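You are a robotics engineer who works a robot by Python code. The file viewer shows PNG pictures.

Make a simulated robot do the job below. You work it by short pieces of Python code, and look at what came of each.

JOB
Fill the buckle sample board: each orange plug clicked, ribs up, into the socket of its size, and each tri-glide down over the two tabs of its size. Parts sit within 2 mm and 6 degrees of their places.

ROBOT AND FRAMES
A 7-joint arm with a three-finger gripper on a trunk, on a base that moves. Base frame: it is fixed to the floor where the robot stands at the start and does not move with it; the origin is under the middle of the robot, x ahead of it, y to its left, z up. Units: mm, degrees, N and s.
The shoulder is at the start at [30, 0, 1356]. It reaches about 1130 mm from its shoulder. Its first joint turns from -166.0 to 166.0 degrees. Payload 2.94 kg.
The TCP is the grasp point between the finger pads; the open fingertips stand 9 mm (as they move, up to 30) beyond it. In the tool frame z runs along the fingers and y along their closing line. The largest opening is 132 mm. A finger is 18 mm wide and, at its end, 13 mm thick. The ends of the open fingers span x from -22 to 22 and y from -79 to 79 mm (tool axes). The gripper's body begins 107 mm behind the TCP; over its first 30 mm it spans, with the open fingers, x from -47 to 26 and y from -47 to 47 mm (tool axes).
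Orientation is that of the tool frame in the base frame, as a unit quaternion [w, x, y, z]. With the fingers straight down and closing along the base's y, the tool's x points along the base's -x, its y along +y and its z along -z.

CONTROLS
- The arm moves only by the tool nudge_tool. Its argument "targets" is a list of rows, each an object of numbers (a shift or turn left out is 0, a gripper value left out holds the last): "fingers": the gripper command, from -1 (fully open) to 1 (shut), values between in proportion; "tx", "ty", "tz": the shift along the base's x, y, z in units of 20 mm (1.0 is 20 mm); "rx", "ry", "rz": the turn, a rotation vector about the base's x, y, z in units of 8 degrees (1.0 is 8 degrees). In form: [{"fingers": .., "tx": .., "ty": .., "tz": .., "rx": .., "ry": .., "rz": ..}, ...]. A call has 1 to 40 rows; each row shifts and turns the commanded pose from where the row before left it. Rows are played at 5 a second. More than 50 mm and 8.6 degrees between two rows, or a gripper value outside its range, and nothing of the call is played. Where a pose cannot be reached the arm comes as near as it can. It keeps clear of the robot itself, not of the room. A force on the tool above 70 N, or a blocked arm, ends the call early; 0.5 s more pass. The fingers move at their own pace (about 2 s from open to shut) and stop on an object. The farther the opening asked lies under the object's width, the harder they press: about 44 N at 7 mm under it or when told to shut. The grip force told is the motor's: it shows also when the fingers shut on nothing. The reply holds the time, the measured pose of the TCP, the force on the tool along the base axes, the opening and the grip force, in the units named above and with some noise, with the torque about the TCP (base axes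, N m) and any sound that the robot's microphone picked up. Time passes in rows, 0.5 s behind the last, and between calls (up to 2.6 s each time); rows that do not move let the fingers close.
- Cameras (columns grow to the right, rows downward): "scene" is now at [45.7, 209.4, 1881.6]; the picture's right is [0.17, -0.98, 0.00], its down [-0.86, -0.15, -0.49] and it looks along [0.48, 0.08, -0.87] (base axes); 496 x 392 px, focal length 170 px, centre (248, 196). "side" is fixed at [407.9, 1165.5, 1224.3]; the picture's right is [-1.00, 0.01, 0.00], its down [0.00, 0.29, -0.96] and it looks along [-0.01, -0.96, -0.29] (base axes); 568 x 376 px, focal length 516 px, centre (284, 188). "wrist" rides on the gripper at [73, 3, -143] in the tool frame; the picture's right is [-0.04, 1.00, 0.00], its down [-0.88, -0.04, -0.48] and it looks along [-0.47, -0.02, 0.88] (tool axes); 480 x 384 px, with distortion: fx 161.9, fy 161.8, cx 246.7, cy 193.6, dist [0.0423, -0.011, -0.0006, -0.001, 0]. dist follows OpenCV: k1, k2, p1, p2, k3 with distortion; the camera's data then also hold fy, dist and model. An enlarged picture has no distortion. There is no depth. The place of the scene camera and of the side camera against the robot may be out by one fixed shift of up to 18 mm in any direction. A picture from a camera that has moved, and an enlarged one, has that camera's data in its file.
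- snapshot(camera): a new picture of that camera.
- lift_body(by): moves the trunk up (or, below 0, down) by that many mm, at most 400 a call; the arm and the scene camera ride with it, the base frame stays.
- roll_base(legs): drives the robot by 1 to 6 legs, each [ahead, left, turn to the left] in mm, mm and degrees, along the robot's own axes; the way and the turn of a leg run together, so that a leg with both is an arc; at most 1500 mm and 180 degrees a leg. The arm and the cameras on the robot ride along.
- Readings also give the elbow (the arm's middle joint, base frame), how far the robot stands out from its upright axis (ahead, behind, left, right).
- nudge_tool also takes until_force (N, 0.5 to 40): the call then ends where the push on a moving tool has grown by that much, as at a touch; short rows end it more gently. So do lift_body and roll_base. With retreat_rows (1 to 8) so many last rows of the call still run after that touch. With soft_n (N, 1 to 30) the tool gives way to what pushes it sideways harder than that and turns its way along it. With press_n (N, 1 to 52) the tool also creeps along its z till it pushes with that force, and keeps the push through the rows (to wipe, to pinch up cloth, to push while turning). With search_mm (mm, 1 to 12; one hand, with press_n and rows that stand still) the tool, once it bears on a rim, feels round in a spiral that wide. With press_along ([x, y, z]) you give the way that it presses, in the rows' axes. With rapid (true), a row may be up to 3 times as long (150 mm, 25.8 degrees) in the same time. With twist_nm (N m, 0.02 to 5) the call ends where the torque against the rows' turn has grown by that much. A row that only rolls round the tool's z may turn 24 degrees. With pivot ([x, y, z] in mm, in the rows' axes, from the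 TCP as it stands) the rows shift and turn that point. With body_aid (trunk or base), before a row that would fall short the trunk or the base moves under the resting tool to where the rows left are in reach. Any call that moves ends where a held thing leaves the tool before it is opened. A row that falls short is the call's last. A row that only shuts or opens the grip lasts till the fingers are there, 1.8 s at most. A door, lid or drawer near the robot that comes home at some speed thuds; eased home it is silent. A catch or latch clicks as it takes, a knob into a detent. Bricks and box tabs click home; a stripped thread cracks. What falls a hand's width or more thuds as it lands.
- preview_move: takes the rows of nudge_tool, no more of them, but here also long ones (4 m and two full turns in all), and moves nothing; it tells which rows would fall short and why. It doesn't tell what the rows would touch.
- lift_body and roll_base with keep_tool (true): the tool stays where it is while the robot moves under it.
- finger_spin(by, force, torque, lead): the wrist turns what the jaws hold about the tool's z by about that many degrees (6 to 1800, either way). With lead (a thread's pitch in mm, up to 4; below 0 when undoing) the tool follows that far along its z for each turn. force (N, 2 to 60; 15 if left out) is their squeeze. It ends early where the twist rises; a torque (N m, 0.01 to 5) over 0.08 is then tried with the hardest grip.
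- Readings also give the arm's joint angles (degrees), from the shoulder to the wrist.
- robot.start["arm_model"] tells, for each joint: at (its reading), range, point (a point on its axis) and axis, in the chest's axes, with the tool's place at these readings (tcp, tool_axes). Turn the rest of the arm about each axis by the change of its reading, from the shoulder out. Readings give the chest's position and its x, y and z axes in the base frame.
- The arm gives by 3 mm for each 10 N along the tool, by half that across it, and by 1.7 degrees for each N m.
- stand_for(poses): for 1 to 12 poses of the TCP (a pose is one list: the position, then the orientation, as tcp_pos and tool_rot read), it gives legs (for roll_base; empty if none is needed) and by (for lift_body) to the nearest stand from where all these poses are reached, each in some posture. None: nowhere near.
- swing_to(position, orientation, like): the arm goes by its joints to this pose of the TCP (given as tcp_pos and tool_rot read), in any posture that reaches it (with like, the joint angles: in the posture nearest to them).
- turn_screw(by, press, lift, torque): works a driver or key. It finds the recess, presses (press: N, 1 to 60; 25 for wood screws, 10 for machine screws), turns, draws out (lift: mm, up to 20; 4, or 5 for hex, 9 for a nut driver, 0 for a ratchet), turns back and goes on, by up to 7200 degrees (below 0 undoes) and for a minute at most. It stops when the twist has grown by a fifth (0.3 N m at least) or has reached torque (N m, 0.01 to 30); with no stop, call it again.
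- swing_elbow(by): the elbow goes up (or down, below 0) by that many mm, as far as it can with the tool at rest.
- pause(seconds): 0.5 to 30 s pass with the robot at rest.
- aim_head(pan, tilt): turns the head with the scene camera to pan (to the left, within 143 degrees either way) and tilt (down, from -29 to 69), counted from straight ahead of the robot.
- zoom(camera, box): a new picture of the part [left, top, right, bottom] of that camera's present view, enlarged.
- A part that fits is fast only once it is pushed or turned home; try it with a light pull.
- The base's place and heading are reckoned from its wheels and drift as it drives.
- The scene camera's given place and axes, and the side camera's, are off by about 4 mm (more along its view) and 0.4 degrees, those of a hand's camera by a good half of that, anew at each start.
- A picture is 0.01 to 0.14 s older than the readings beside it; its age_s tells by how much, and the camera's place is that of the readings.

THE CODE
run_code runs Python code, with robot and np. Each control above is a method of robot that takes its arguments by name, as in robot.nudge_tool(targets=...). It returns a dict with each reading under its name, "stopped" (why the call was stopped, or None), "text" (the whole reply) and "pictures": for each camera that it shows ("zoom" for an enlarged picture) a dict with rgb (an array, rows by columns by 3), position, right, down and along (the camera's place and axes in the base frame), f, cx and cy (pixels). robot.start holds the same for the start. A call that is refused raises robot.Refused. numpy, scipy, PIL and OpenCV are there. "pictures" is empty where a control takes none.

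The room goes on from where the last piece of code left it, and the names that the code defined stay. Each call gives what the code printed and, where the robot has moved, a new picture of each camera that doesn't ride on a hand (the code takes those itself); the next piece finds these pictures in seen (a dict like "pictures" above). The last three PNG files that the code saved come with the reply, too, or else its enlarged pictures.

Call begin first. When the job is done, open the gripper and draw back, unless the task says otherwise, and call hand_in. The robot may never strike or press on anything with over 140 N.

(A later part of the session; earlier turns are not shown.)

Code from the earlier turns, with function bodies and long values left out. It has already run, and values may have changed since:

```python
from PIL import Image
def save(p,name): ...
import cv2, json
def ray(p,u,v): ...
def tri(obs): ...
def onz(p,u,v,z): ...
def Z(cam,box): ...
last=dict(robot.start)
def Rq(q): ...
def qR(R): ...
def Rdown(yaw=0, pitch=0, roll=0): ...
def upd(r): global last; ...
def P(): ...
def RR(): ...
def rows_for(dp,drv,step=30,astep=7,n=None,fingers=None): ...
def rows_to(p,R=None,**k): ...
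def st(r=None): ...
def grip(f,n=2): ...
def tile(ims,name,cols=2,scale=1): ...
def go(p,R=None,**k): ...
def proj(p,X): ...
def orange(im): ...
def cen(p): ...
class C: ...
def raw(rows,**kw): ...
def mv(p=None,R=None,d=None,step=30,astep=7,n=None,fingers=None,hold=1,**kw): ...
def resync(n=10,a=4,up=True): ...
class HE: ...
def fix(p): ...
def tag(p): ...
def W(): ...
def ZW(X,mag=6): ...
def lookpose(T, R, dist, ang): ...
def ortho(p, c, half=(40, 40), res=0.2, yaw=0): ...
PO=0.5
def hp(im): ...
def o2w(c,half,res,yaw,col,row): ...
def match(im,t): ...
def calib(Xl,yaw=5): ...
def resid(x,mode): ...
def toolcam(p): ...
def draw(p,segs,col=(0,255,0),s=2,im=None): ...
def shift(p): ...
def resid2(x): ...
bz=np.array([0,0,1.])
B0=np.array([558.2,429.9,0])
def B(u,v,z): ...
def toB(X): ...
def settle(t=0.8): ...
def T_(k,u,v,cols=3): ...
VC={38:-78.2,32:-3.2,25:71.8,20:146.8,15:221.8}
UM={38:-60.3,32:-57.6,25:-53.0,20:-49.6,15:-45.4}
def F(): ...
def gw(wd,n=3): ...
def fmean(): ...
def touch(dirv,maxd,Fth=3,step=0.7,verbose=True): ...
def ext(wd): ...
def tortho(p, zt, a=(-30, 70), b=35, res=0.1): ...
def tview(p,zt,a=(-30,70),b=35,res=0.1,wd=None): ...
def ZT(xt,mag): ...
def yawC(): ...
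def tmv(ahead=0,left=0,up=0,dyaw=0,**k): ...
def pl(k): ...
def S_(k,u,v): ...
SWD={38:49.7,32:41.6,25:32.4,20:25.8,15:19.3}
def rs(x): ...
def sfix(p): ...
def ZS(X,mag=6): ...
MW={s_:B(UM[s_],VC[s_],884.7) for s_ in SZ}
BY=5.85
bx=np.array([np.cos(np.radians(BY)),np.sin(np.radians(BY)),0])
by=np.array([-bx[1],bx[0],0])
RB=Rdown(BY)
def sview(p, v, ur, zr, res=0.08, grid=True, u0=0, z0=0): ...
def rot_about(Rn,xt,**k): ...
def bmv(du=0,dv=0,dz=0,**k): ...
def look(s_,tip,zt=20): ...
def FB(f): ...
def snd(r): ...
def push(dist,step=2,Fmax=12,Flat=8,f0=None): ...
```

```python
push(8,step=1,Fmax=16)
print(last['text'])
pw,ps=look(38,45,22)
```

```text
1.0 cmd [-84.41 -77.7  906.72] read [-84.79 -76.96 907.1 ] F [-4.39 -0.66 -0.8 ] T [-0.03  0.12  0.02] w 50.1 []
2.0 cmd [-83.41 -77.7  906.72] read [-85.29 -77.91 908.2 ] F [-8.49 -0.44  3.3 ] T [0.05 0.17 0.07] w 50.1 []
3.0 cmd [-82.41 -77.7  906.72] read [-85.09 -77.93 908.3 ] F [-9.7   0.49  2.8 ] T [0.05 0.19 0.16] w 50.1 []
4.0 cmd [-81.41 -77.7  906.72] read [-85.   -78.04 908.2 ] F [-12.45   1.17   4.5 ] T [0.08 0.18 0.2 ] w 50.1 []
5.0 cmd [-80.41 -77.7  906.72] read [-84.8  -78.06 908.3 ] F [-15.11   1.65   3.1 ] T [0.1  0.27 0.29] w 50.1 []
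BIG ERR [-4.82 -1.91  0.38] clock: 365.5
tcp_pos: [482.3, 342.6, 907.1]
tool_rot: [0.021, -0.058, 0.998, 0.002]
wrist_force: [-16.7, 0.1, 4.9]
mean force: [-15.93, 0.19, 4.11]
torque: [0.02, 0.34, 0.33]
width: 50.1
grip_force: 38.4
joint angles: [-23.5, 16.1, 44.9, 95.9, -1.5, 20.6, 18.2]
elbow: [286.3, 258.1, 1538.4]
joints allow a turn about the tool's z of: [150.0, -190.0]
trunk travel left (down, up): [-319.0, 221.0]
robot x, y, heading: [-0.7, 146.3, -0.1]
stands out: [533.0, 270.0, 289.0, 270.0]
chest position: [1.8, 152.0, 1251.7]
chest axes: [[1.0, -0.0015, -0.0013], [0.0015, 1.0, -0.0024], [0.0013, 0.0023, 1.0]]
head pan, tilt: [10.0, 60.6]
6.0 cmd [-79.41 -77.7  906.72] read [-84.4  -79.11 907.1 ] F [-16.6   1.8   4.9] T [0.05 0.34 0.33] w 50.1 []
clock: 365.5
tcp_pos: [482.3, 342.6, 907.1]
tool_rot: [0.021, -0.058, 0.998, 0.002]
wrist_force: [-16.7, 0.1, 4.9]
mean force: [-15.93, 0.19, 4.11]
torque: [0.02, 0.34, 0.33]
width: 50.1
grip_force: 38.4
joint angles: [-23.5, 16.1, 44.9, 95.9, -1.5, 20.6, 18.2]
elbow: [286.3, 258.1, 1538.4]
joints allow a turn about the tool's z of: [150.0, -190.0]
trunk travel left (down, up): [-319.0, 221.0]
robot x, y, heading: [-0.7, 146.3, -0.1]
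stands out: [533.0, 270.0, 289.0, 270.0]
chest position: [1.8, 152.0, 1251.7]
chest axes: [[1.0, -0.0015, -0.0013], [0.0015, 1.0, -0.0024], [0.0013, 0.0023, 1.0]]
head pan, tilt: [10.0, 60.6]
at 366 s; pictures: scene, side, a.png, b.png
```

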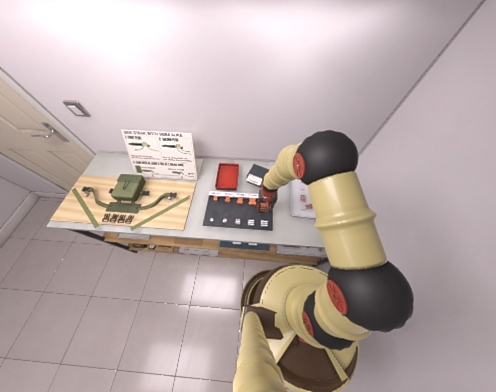

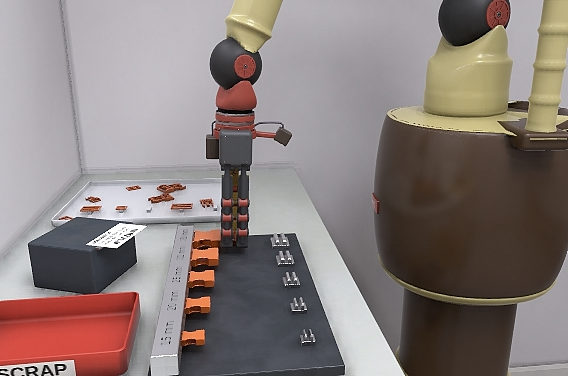

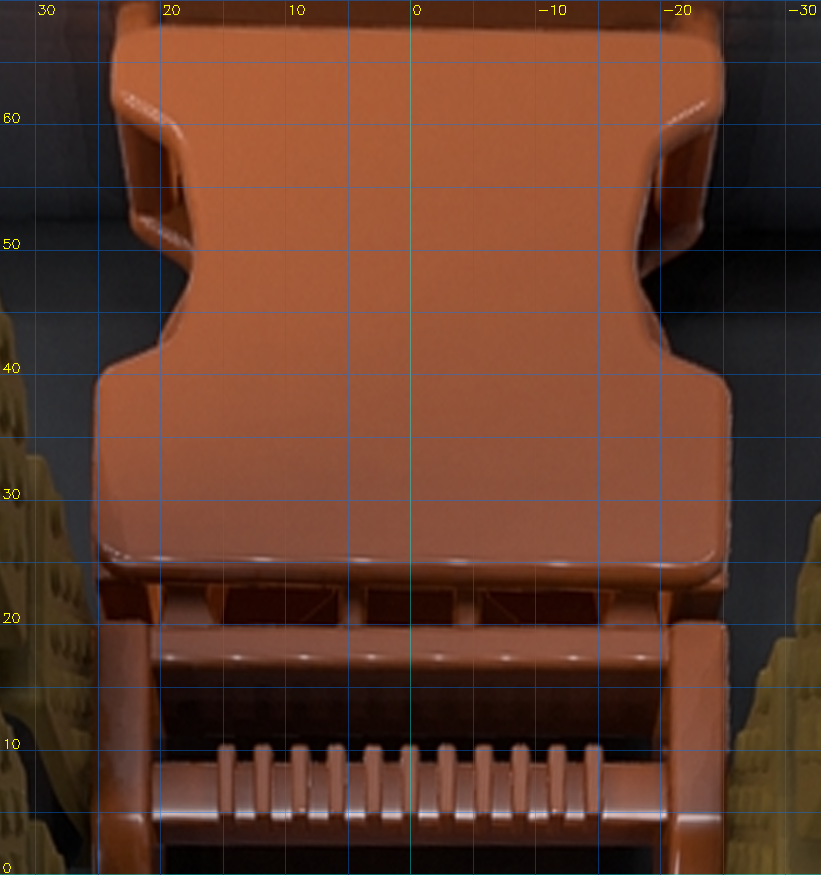

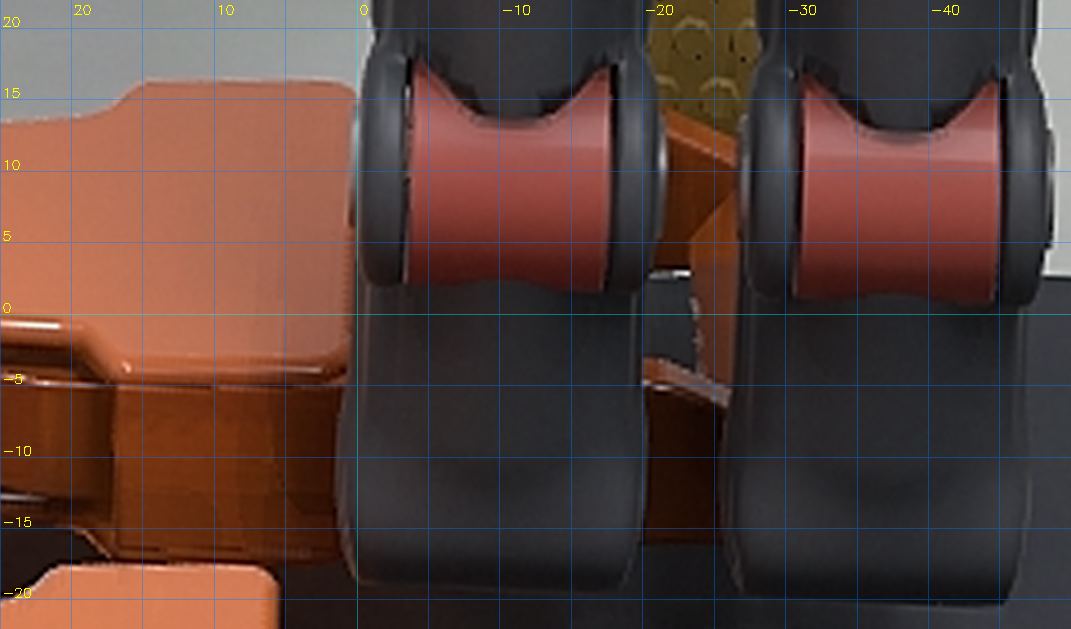

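```python
bmv(du=-6.5,step=2); print(FB(fmean()))
gw(57,3); bmv(du=-6.5); gw(40,5); st(); print(FB(F()))
pw=ZT([-20,0,24],4); c=tview(pw,22,(-25,60),40,0.1); Image.fromarray(c).save('c.png')
push(9,step=1,Fmax=14)
pw,ps=look(38,45,22)
```

```text
[-2.18  1.33 -2.8 ]
t 371.8 pos [474.9, 342.0, 907.8] eul [-0.06 -3.33  5.97] F [-1.4, 1.7, 0.4] T [0.04, 0.07, 0.03] w 49.6 g 38.7 stop None
[-1.22  1.83  0.4 ]
1.0 cmd [-91.41 -77.7  906.72] read [-91.73 -78.96 907.6 ] F [-3.42  0.95  2.2 ] T [ 0.05 -0.02  0.03] w 49.6 []
2.0 cmd [-90.41 -77.7  906.72] read [-91.42 -78.89 907.6 ] F [-3.39  1.25 -0.3 ] T [0.03 0.07 0.02] w 49.6 []
3.0 cmd [-89.41 -77.7  906.72] read [-91.74 -79.06 908.1 ] F [-4.44  1.76  0.7 ] T [0.04 0.08 0.06] w 49.6 []
4.0 cmd [-88.41 -77.7  906.72] read [-89.43 -78.09 908.9 ] F [-4.47  1.46  1.3 ] T [0.05 0.03 0.07] w 50.0 ['heard: snap']
at 375 s; pictures: scene, side, c.png, a.png, b.png
```

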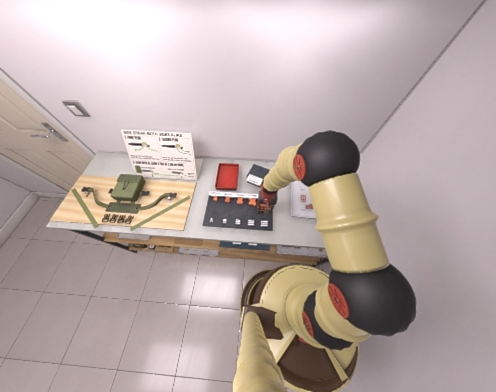

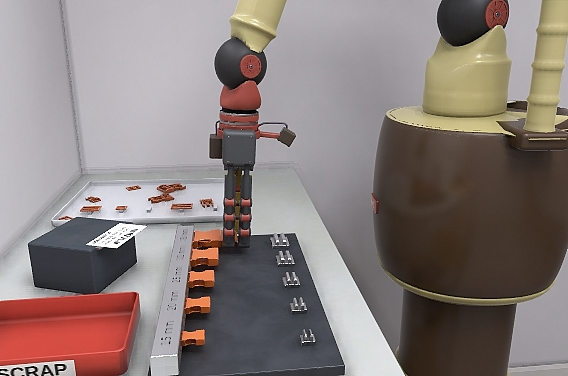

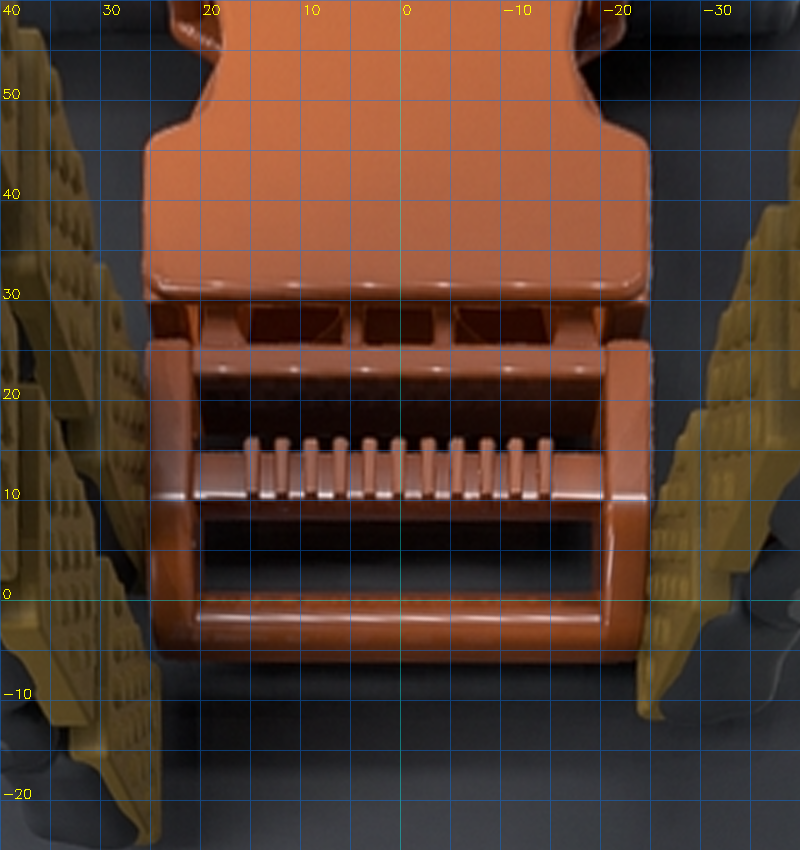

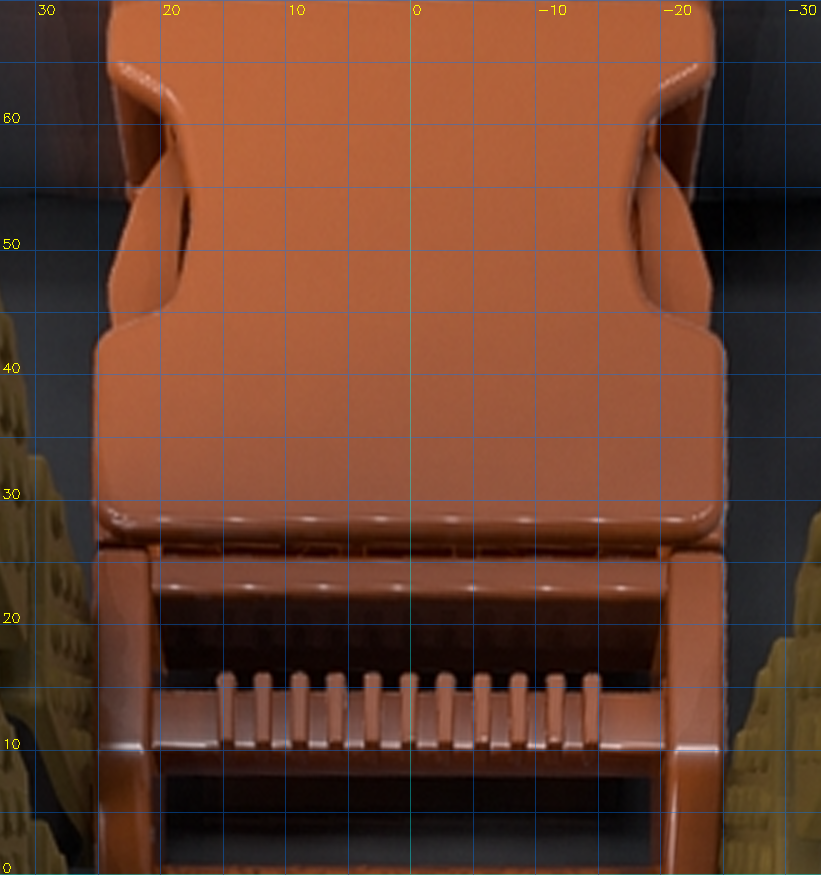

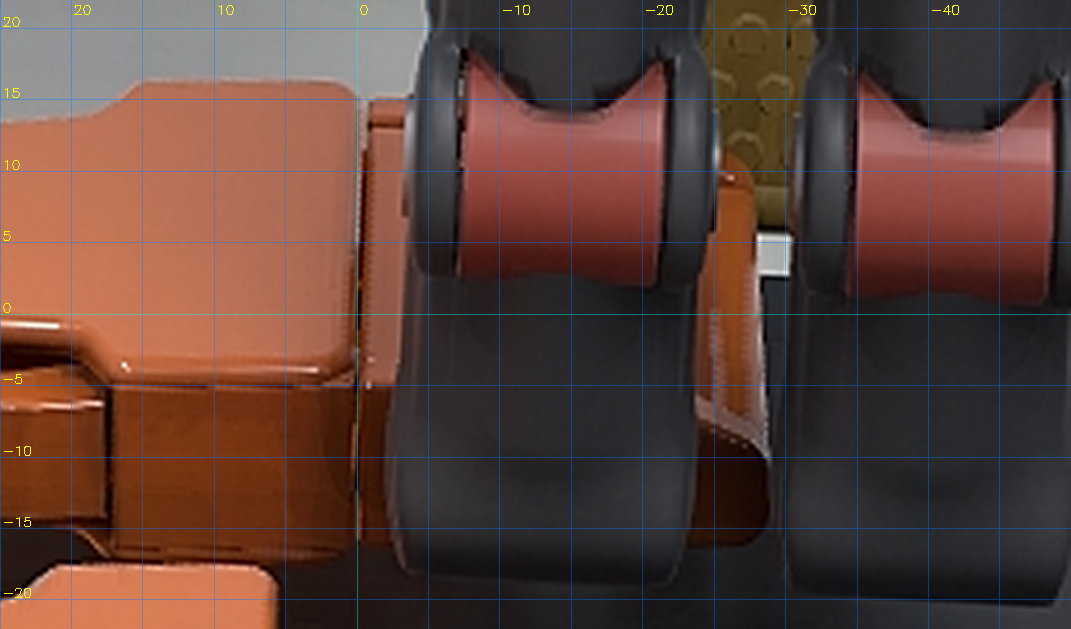

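```python
def pulltest(maxd=7,Fp=7):
    s_=0
    while s_<maxd:
        bmv(du=-1,hold=2); s_+=1; f=FB(F())
        print('pull',s_,f,toB(P()))
        if f[0]>Fp: break
    bmv(du=min(s_,f[0]/2.5)); print('rest',FB(fmean()))
pulltest()
gw(60,3); mv(d=(0,0,45),step=12); mv(R=RB)
a=ZW(MW[38],5)
def hover_plug(k,rear,wd):
    r_,d,yw=pl(k); tgt=r_+rear*d
    mv([C.p[0],C.p[1],960]); gw(wd,1); mv(tgt+[0,0,950],Rdown(yw)); mv(tgt+[0,0,904],step=15); settle()
    p=ZT([-15,0,40],3.5); st(); return tview(p,C.p[2]-860,(-35,65),45,0.12,wd)
b=hover_plug('p25',3,42)
Image.fromarray(b).save('b.png'); save(a,'a.png')
```

```text
pull 1 [-1.57  1.37  2.2 ] [-89.43 -78.09 908.8 ]
pull 2 [2.37 1.57 2.1 ] [-89.43 -78.09 908.8 ]
pull 3 [ 6.12 -2.03  0.4 ] [-89.52 -78.08 908.8 ]
pull 4 [ 8.12 -0.23 -0.1 ] [-89.62 -78.07 908.7 ]
rest [1.38 1.67 2.8 ]
t 389.5 pos [648.7, 34.3, 904.8] eul [ 0.08 -0.14 31.8 ] F [0.5, 0.1, -0.9] T [0.02, -0.02, 0.01] w 41.9 g 0.0 stop None
at 390 s; pictures: scene, side, b.png, a.png
```

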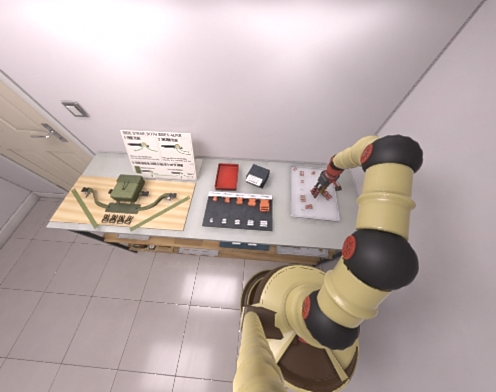

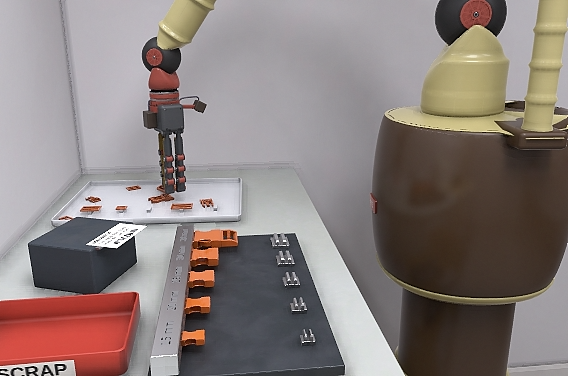

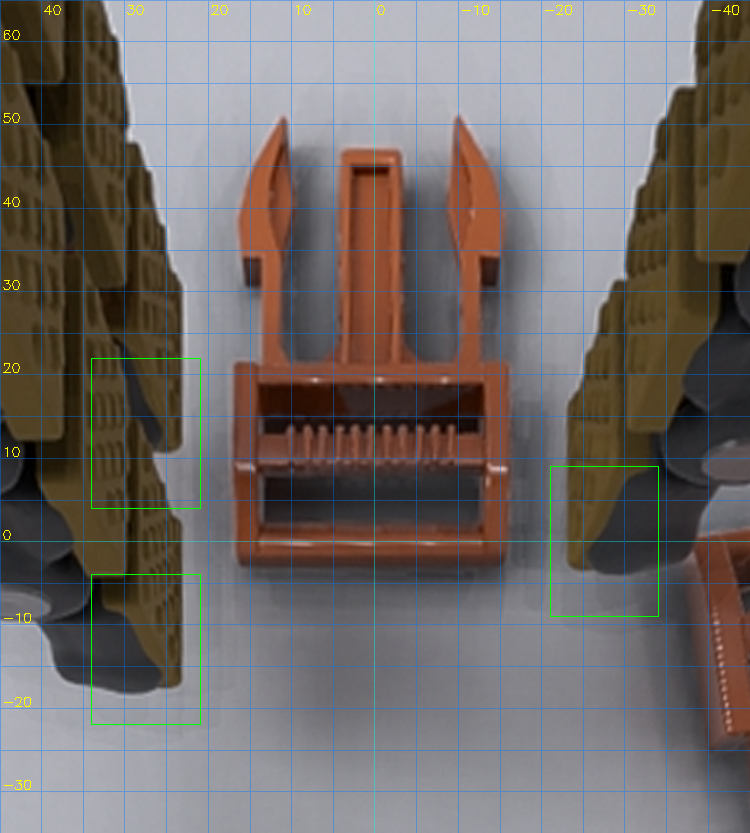

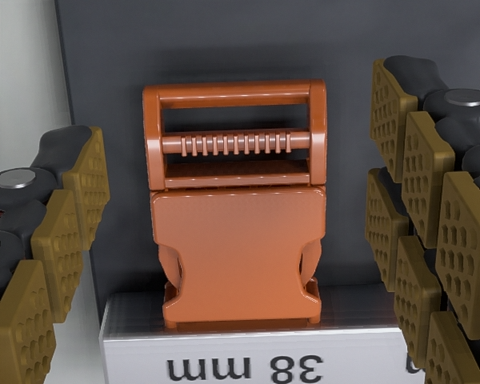

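```python
def grab_plug(wd,W_,zg=885.0):
    gw(wd,2); mv([C.p[0],C.p[1],889],step=6); L=touch((0,0,-1),889-zg,1.8,verbose=False); print(L[-1]); settle()
    p=ZT([-15,0,25],4); a=tview(p,C.p[2]-860,(-25,65),35,0.12,wd); st()
    gw(max(W_-9,0),5); st(); p=ZT([-15,0,25],4); b=tview(p,C.p[2]-860,(-25,65),35,0.12)
    tile([a,b],'a.png',2)
tmv(ahead=-3,left=0.4)
grab_plug(39,32.4)
```

```text
(array([646.41,  35.69, 885.  ]), array([648.2,  34.6, 885.7]), array([ 0.7, -0.5,  1.4]))
t 399.1 pos [648.2, 34.5, 885.7] eul [ 0.    0.   31.69] F [-0.1, 1.3, 0.4] T [-0.02, 0.04, -0.01] w 38.7 g 0.1 stop None
t 401.1 pos [648.3, 34.3, 886.0] eul [ 0.17  0.19 31.69] F [0.2, 0.1, -0.6] T [0.01, 0.01, 0.02] w 33.2 g 39.7 stop None
at 401 s; pictures: scene, side, a.png
```

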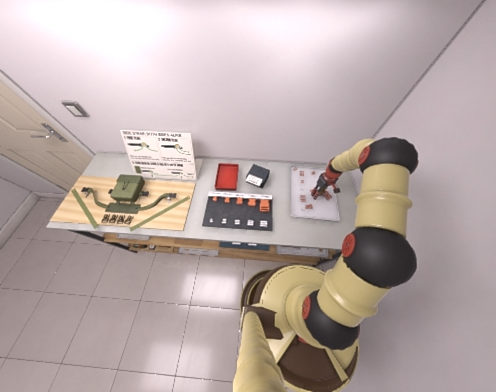

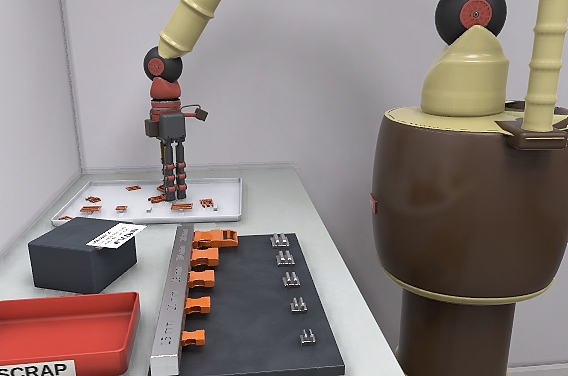

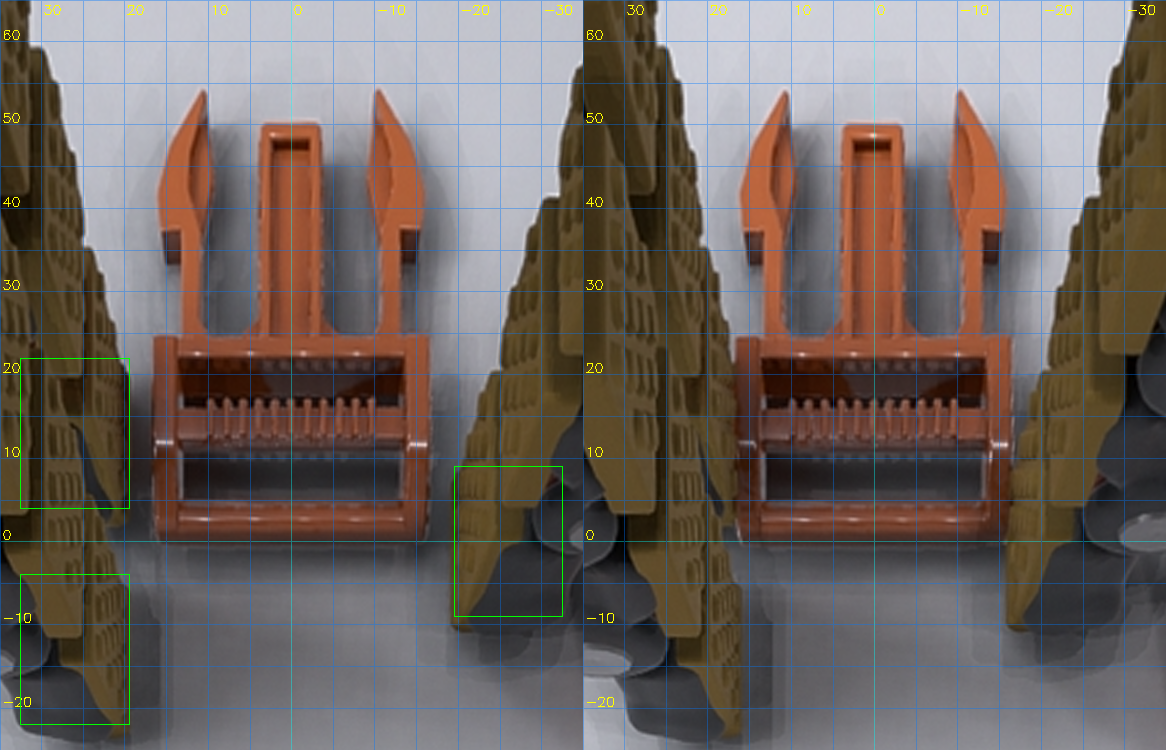

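```python
def to_socket(s_,tip,zt,pitch=-3.3,gap=5):
    mv(d=(0,0,15),step=5); st(); mv(d=(0,0,60))
    R=Rdown(BY,pitch); T_=B(UM[s_]-gap,VC[s_]-0.4,883.3)-R.apply([-tip,0,zt])
    mv([T_[0],T_[1],960],R); mv(T_+[0,0,14],step=15); mv(T_,step=4); settle(1.2); st()
    return look(s_,tip,22)
pw,ps=to_socket(25,54,27.6)
```

```text
t 402.2 pos [646.6, 33.8, 900.3] eul [ 0.03  0.11 31.8 ] F [-0.4, -0.6, 0.3] T [-0.02, 0.02, -0.03] w 33.2 g 39.3 stop None
t 410.9 pos [440.9, 488.2, 908.1] eul [ 0.04 -3.56  5.96] F [-0.1, -0.4, -0.5] T [0.03, -0.01, 0.05] w 33.2 g 39.9 stop None
at 411 s; pictures: scene, side, a.png, b.png
```

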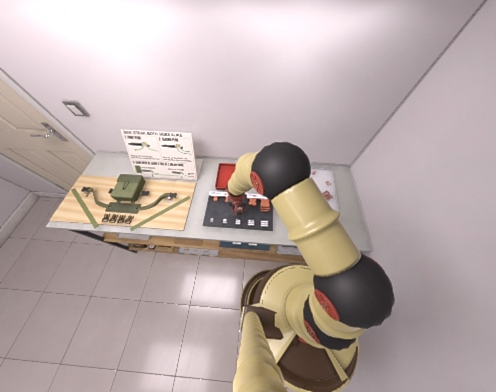

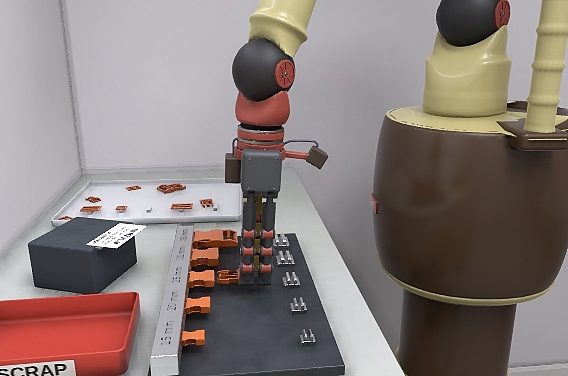

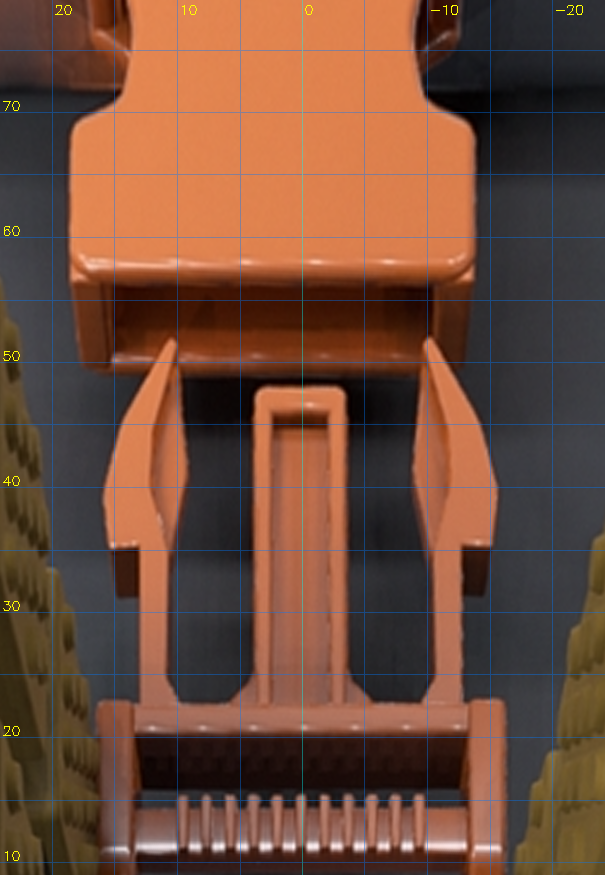

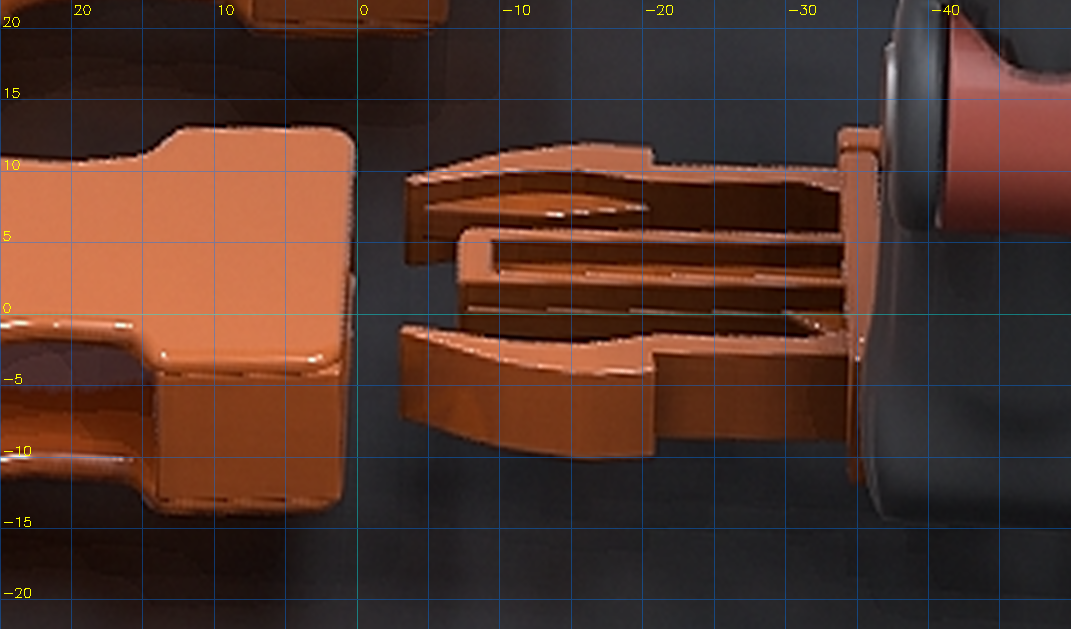

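```python
rot_about(Rdown(BY,-2.8),[-50,0,27],astep=1); bmv(dv=2.3,du=1.5); settle(1); st()
pw,ps=look(25,54,22)
```

```text
t 413.3 pos [442.1, 490.1, 909.0] eul [-0.04 -2.98  6.08] F [0.2, -0.4, -0.3] T [-0.02, 0.02, -0.01] w 33.2 g 39.5 stop None
at 413 s; pictures: scene, side, a.png, b.png
```

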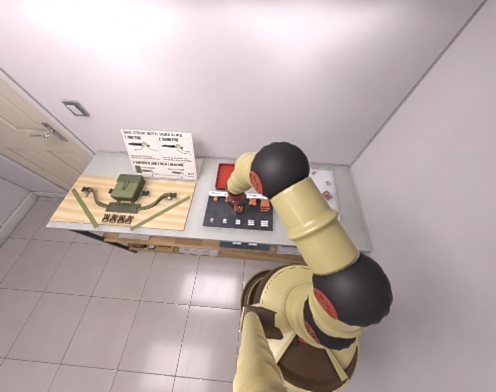

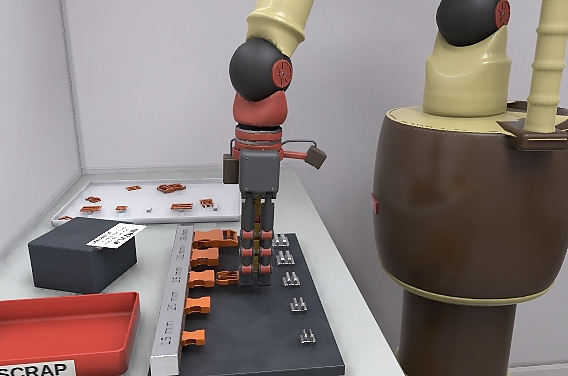

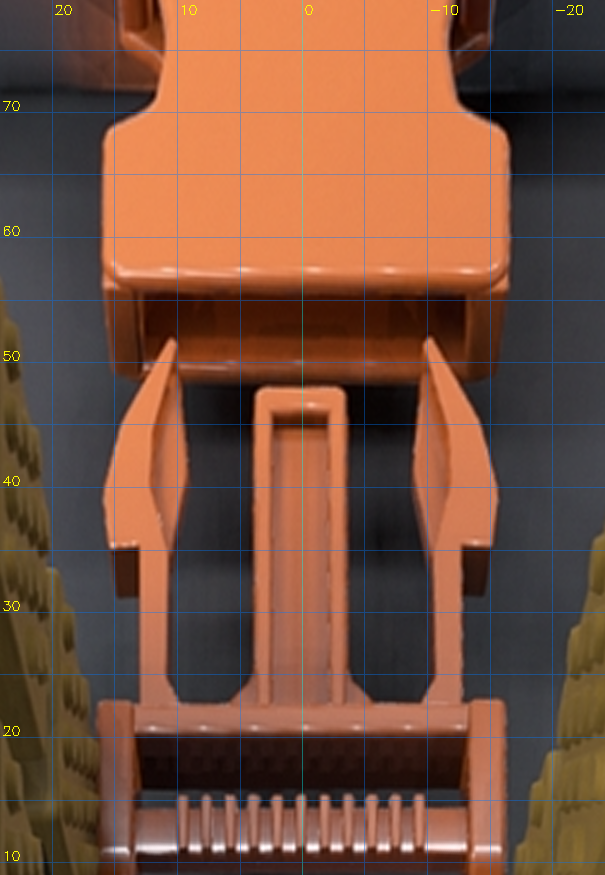

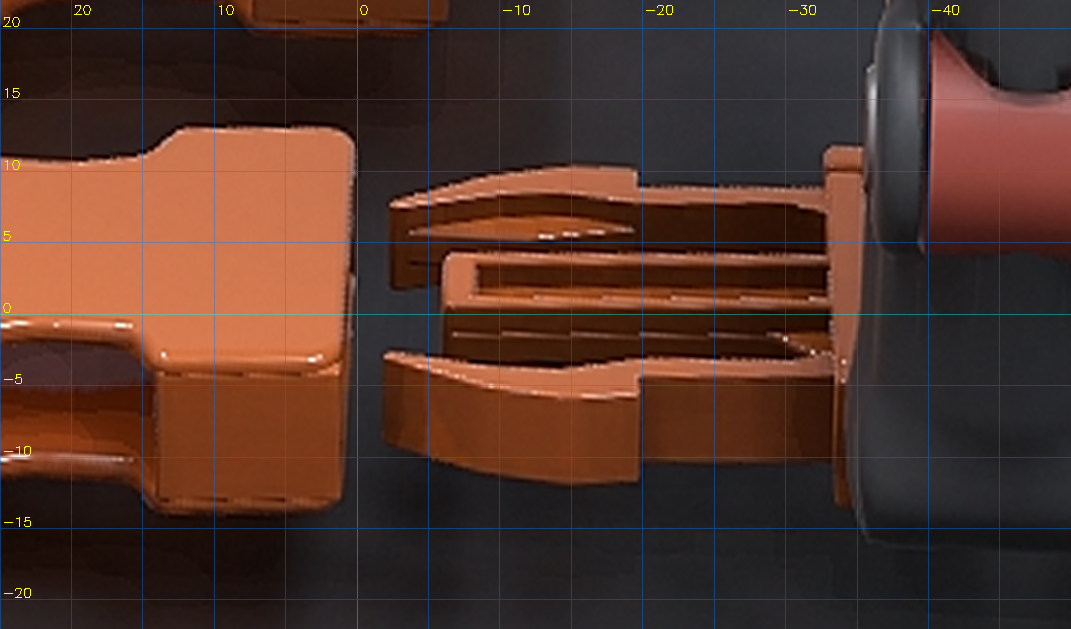

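```python
bmv(dv=-0.2,dz=0.1)
d_=push(8,Fmax=5,Flat=5)
if d_>=8: d_=push(22,Fmax=15)
if d_>=22: push(8,step=1,Fmax=14)
pw,ps=look(25,42,22)
```

```text
2.0 cmd [-108.72   74.28  908.29] read [-109.35   70.81  909.3 ] F [-0.03 -0.3  -1.  ] T [ 0.04 -0.02  0.02] w 33.2 []
4.0 cmd [-106.72   74.28  908.29] read [-106.17   72.4   909.5 ] F [ 0.08 -1.21 -0.2 ] T [-0.   -0.01 -0.01] w 33.2 []
6.0 cmd [-104.72   74.28  908.29] read [-105.     71.07  909.3 ] F [0.41 0.06 0.5 ] T [-0.   -0.02  0.01] w 33.2 []
8.0 cmd [-102.72   74.28  908.29] read [-102.09   71.08  909.4 ] F [-0.2   0.02  0.  ] T [-0.01  0.02 -0.01] w 33.2 []
2.0 cmd [-100.72   74.28  908.29] read [-100.36   72.21  909.5 ] F [-2.23  0.83 -0.4 ] T [-0.01  0.05  0.05] w 33.2 []
4.0 cmd [-98.72  74.28 908.29] read [-96.76  72.04 908.9 ] F [-2.46 -0.45 -1.3 ] T [-0.02  0.12  0.  ] w 33.2 []
6.0 cmd [-96.72  74.28 908.29] read [-96.94  71.25 909.3 ] F [-2.67  1.38 -0.3 ] T [0.01 0.11 0.03] w 33.2 []
8.0 cmd [-94.72  74.28 908.29] read [-95.65  70.11 908.1 ] F [-3.94  0.81 -0.1 ] T [0.03 0.11 0.03] w 33.2 []
10.0 cmd [-92.72  74.28 908.29] read [-94.73  71.23 908.  ] F [-6.06  0.72  1.  ] T [0.04 0.07 0.06] w 33.2 []
12.0 cmd [-90.72  74.28 908.29] read [-91.29  71.48 908.7 ] F [-1.46  1.46 -0.3 ] T [0.03 0.11 0.05] w 33.2 []
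14.0 cmd [-88.72  74.28 908.29] read [-89.86  71.73 908.6 ] F [-3.4   1.15  0.7 ] T [0.06 0.09 0.04] w 33.2 []
16.0 cmd [-86.72  74.28 908.29] read [-86.96  71.54 909.5 ] F [-2.51  0.06  0.1 ] T [0.05 0.1  0.05] w 33.2 []
18.0 cmd [-84.72  74.28 908.29] read [-85.16  71.45 907.7 ] F [-3.7   0.18 -0.1 ] T [-0.    0.08  0.03] w 33.2 []
20.0 cmd [-82.72  74.28 908.29] read [-82.94  71.53 909.1 ] F [-2.68  2.29  0.8 ] T [0.06 0.08 0.07] w 33.2 []
22.0 cmd [-80.72  74.28 908.29] read [-81.36  71.26 907.5 ] F [-4.44  1.76 -0.3 ] T [0.07 0.14 0.  ] w 33.2 []
1.0 cmd [-79.72  74.28 908.29] read [-79.91  71.72 910.3 ] F [-3.54  0.76  0.  ] T [0.02 0.05 0.03] w 33.2 []
2.0 cmd [-78.72  74.28 908.29] read [-79.39  71.87 908.8 ] F [-3.97  0.51  0.4 ] T [ 0.01  0.08 -0.02] w 33.2 []
3.0 cmd [-77.72  74.28 908.29] read [-78.1   71.73 908.8 ] F [-2.83 -0.11  0.4 ] T [0.02 0.09 0.  ] w 33.2 []
4.0 cmd [-76.72  74.28 908.29] read [-76.9   71.61 909.2 ] F [-4.24  0.84  1.6 ] T [0.04 0.07 0.  ] w 33.2 ['heard: snap']
at 427 s; pictures: scene, side, a.png, b.png
```

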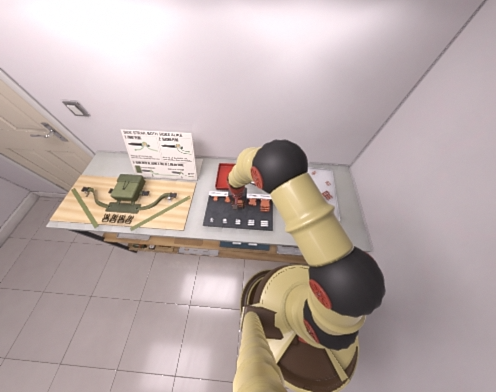

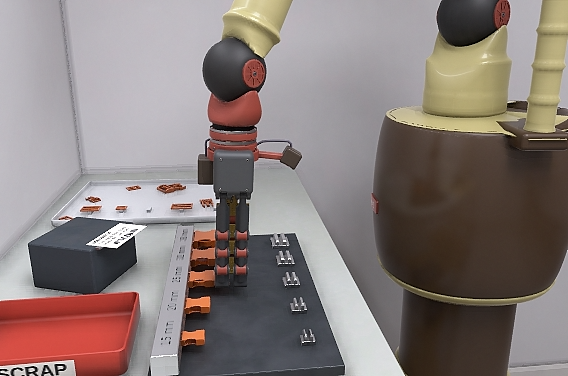

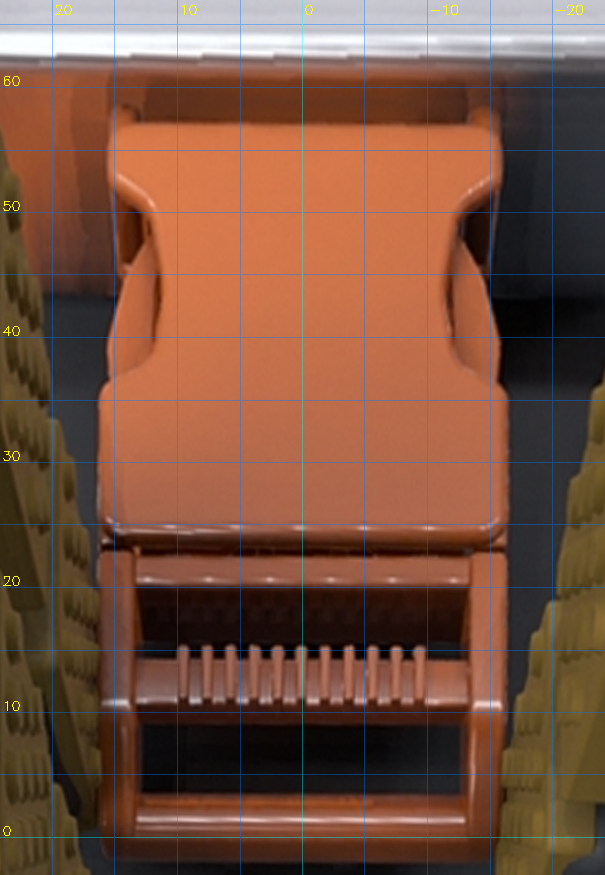

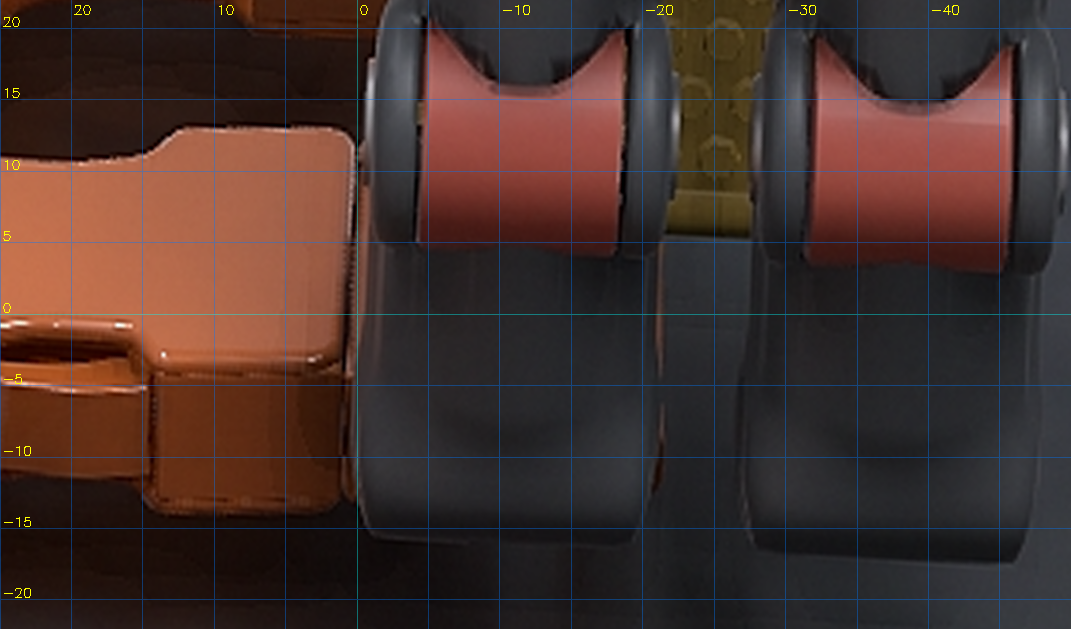

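```python
pulltest()
gw(42,3); mv(d=(0,0,45),step=12); mv(R=RB); resync(10)
b=hover_plug('p32',1.5,50)
Image.fromarray(b).save('b.png'); print(last['joint angles'])
```

```text
pull 1 [-0.48  0.25  2.2 ] [-77.    71.62 909.2 ]
pull 2 [ 4.88 -0.4   0.5 ] [-77.01  71.52 909.2 ]
pull 3 [ 7.09 -0.43 -1.8 ] [-77.11  71.53 909.1 ]
rest [ 0.24  3.29 -0.7 ]
resync [ 0.82 -2.64  0.27] [0.67 0.69 0.9 ] [-0.09 -0.46  0.34] [0. 0. 0.]
t 449.6 pos [679.7, -13.7, 901.7] eul [   0.04    0.11 -140.48] F [-0.2, -0.2, -0.2] T [0.0, -0.01, -0.01] w 50.2 g 0.0 stop None
[14.1, 38.6, 32.0, 69.1, 0.1, 39.9, 126.3]
at 450 s; pictures: scene, side, b.png
```

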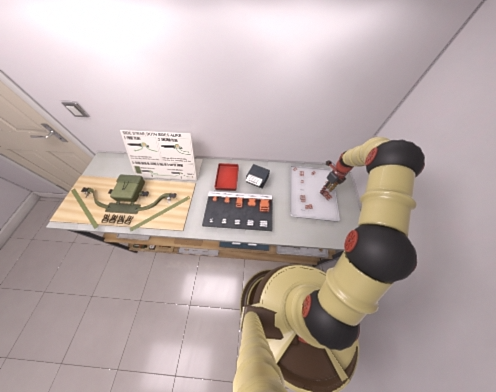

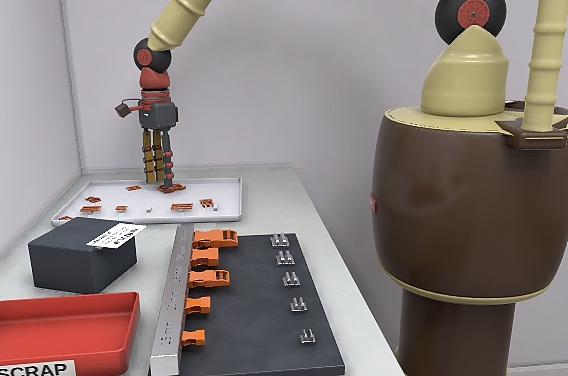

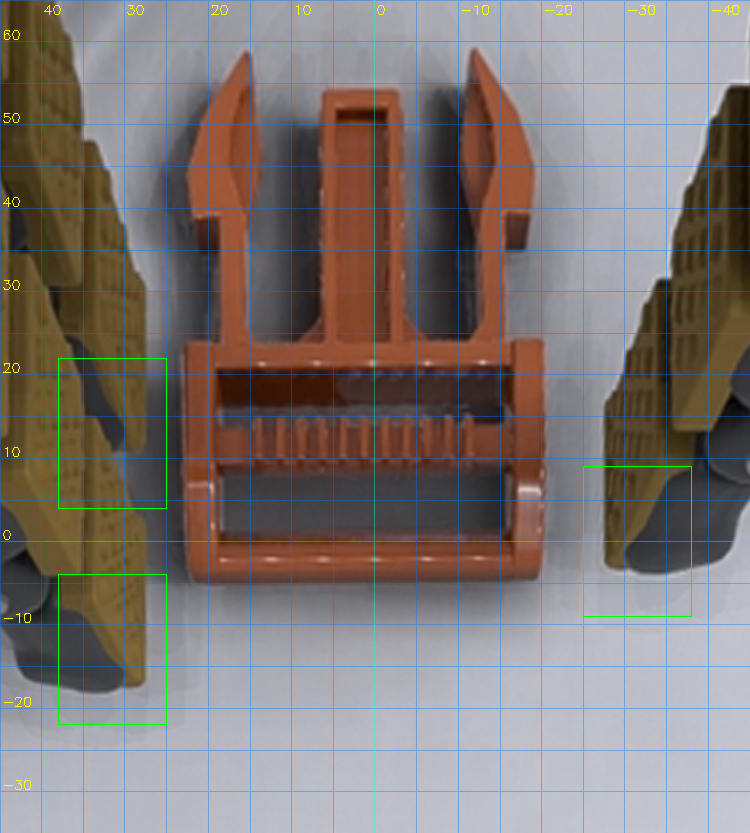

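```python
tmv(ahead=-1.9,left=1.2,dyaw=0.4)
grab_plug(49,41.6)
```

```text
(array([682.36, -15.12, 885.  ]), array([682.8, -13.1, 884.1]), array([-0.2,  0.5,  0.8]))
t 459.6 pos [682.8, -13.1, 884.1] eul [   0.08    0.22 -140.38] F [0.2, 0.1, -0.9] T [0.02, 0.02, -0.03] w 48.8 g 0.0 stop None
t 461.8 pos [682.9, -13.3, 884.0] eul [   0.15    0.07 -140.38] F [0.2, -0.8, 1.4] T [-0.02, 0.01, 0.0] w 42.0 g 36.0 stop None
at 462 s; pictures: scene, side, a.png
```

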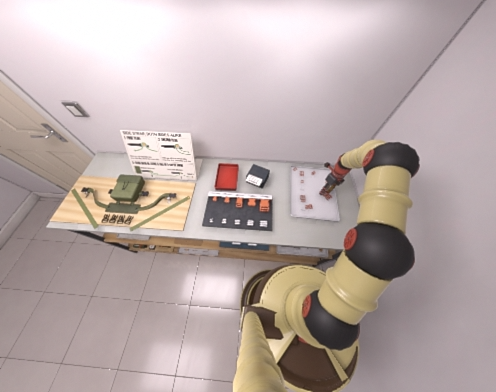

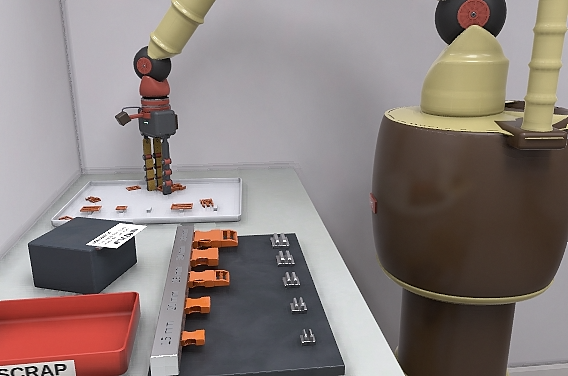

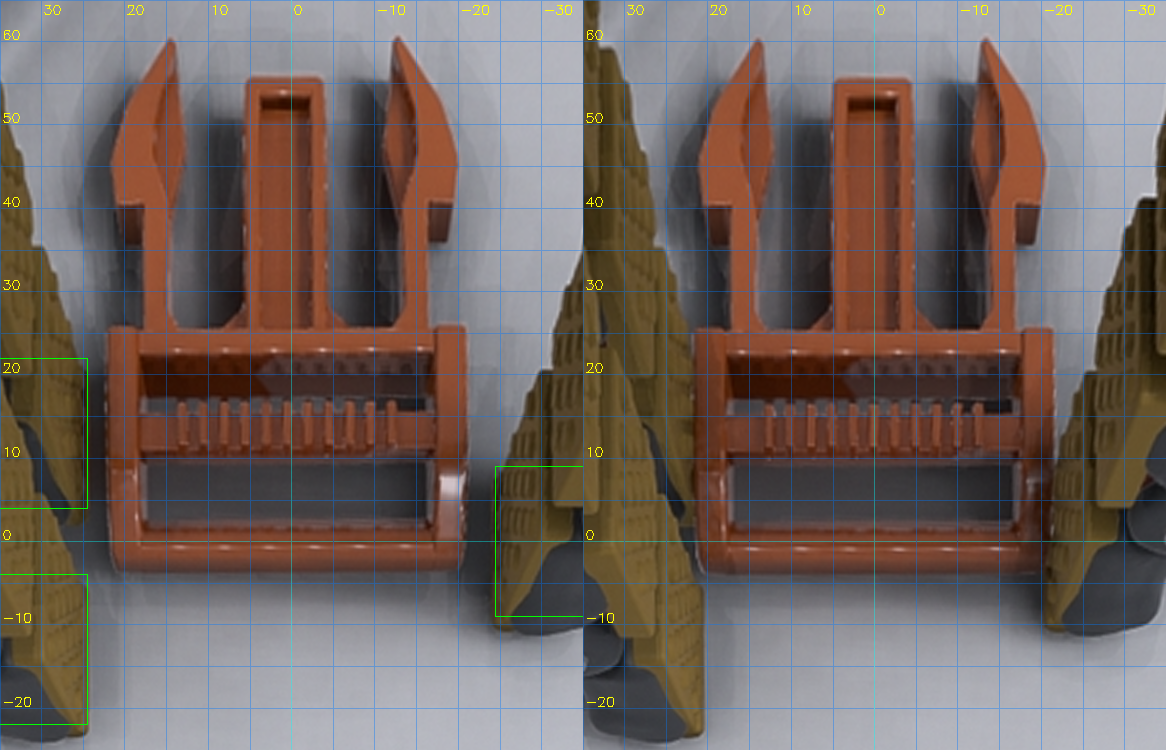

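```python
pw,ps=to_socket(32,59.5,27.0,pitch=-3.2)
```

```text
t 462.8 pos [683.0, -14.5, 898.9] eul [   0.04    0.11 -140.38] F [-0.4, -0.3, 0.3] T [0.01, -0.01, 0.0] w 42.0 g 35.7 stop None
t 473.1 pos [434.7, 415.7, 905.2] eul [-0.03 -3.09  5.39] F [-0.3, 0.2, -0.4] T [-0.04, 0.04, 0.03] w 42.0 g 35.5 stop None
at 473 s; pictures: scene, side, a.png, b.png
```

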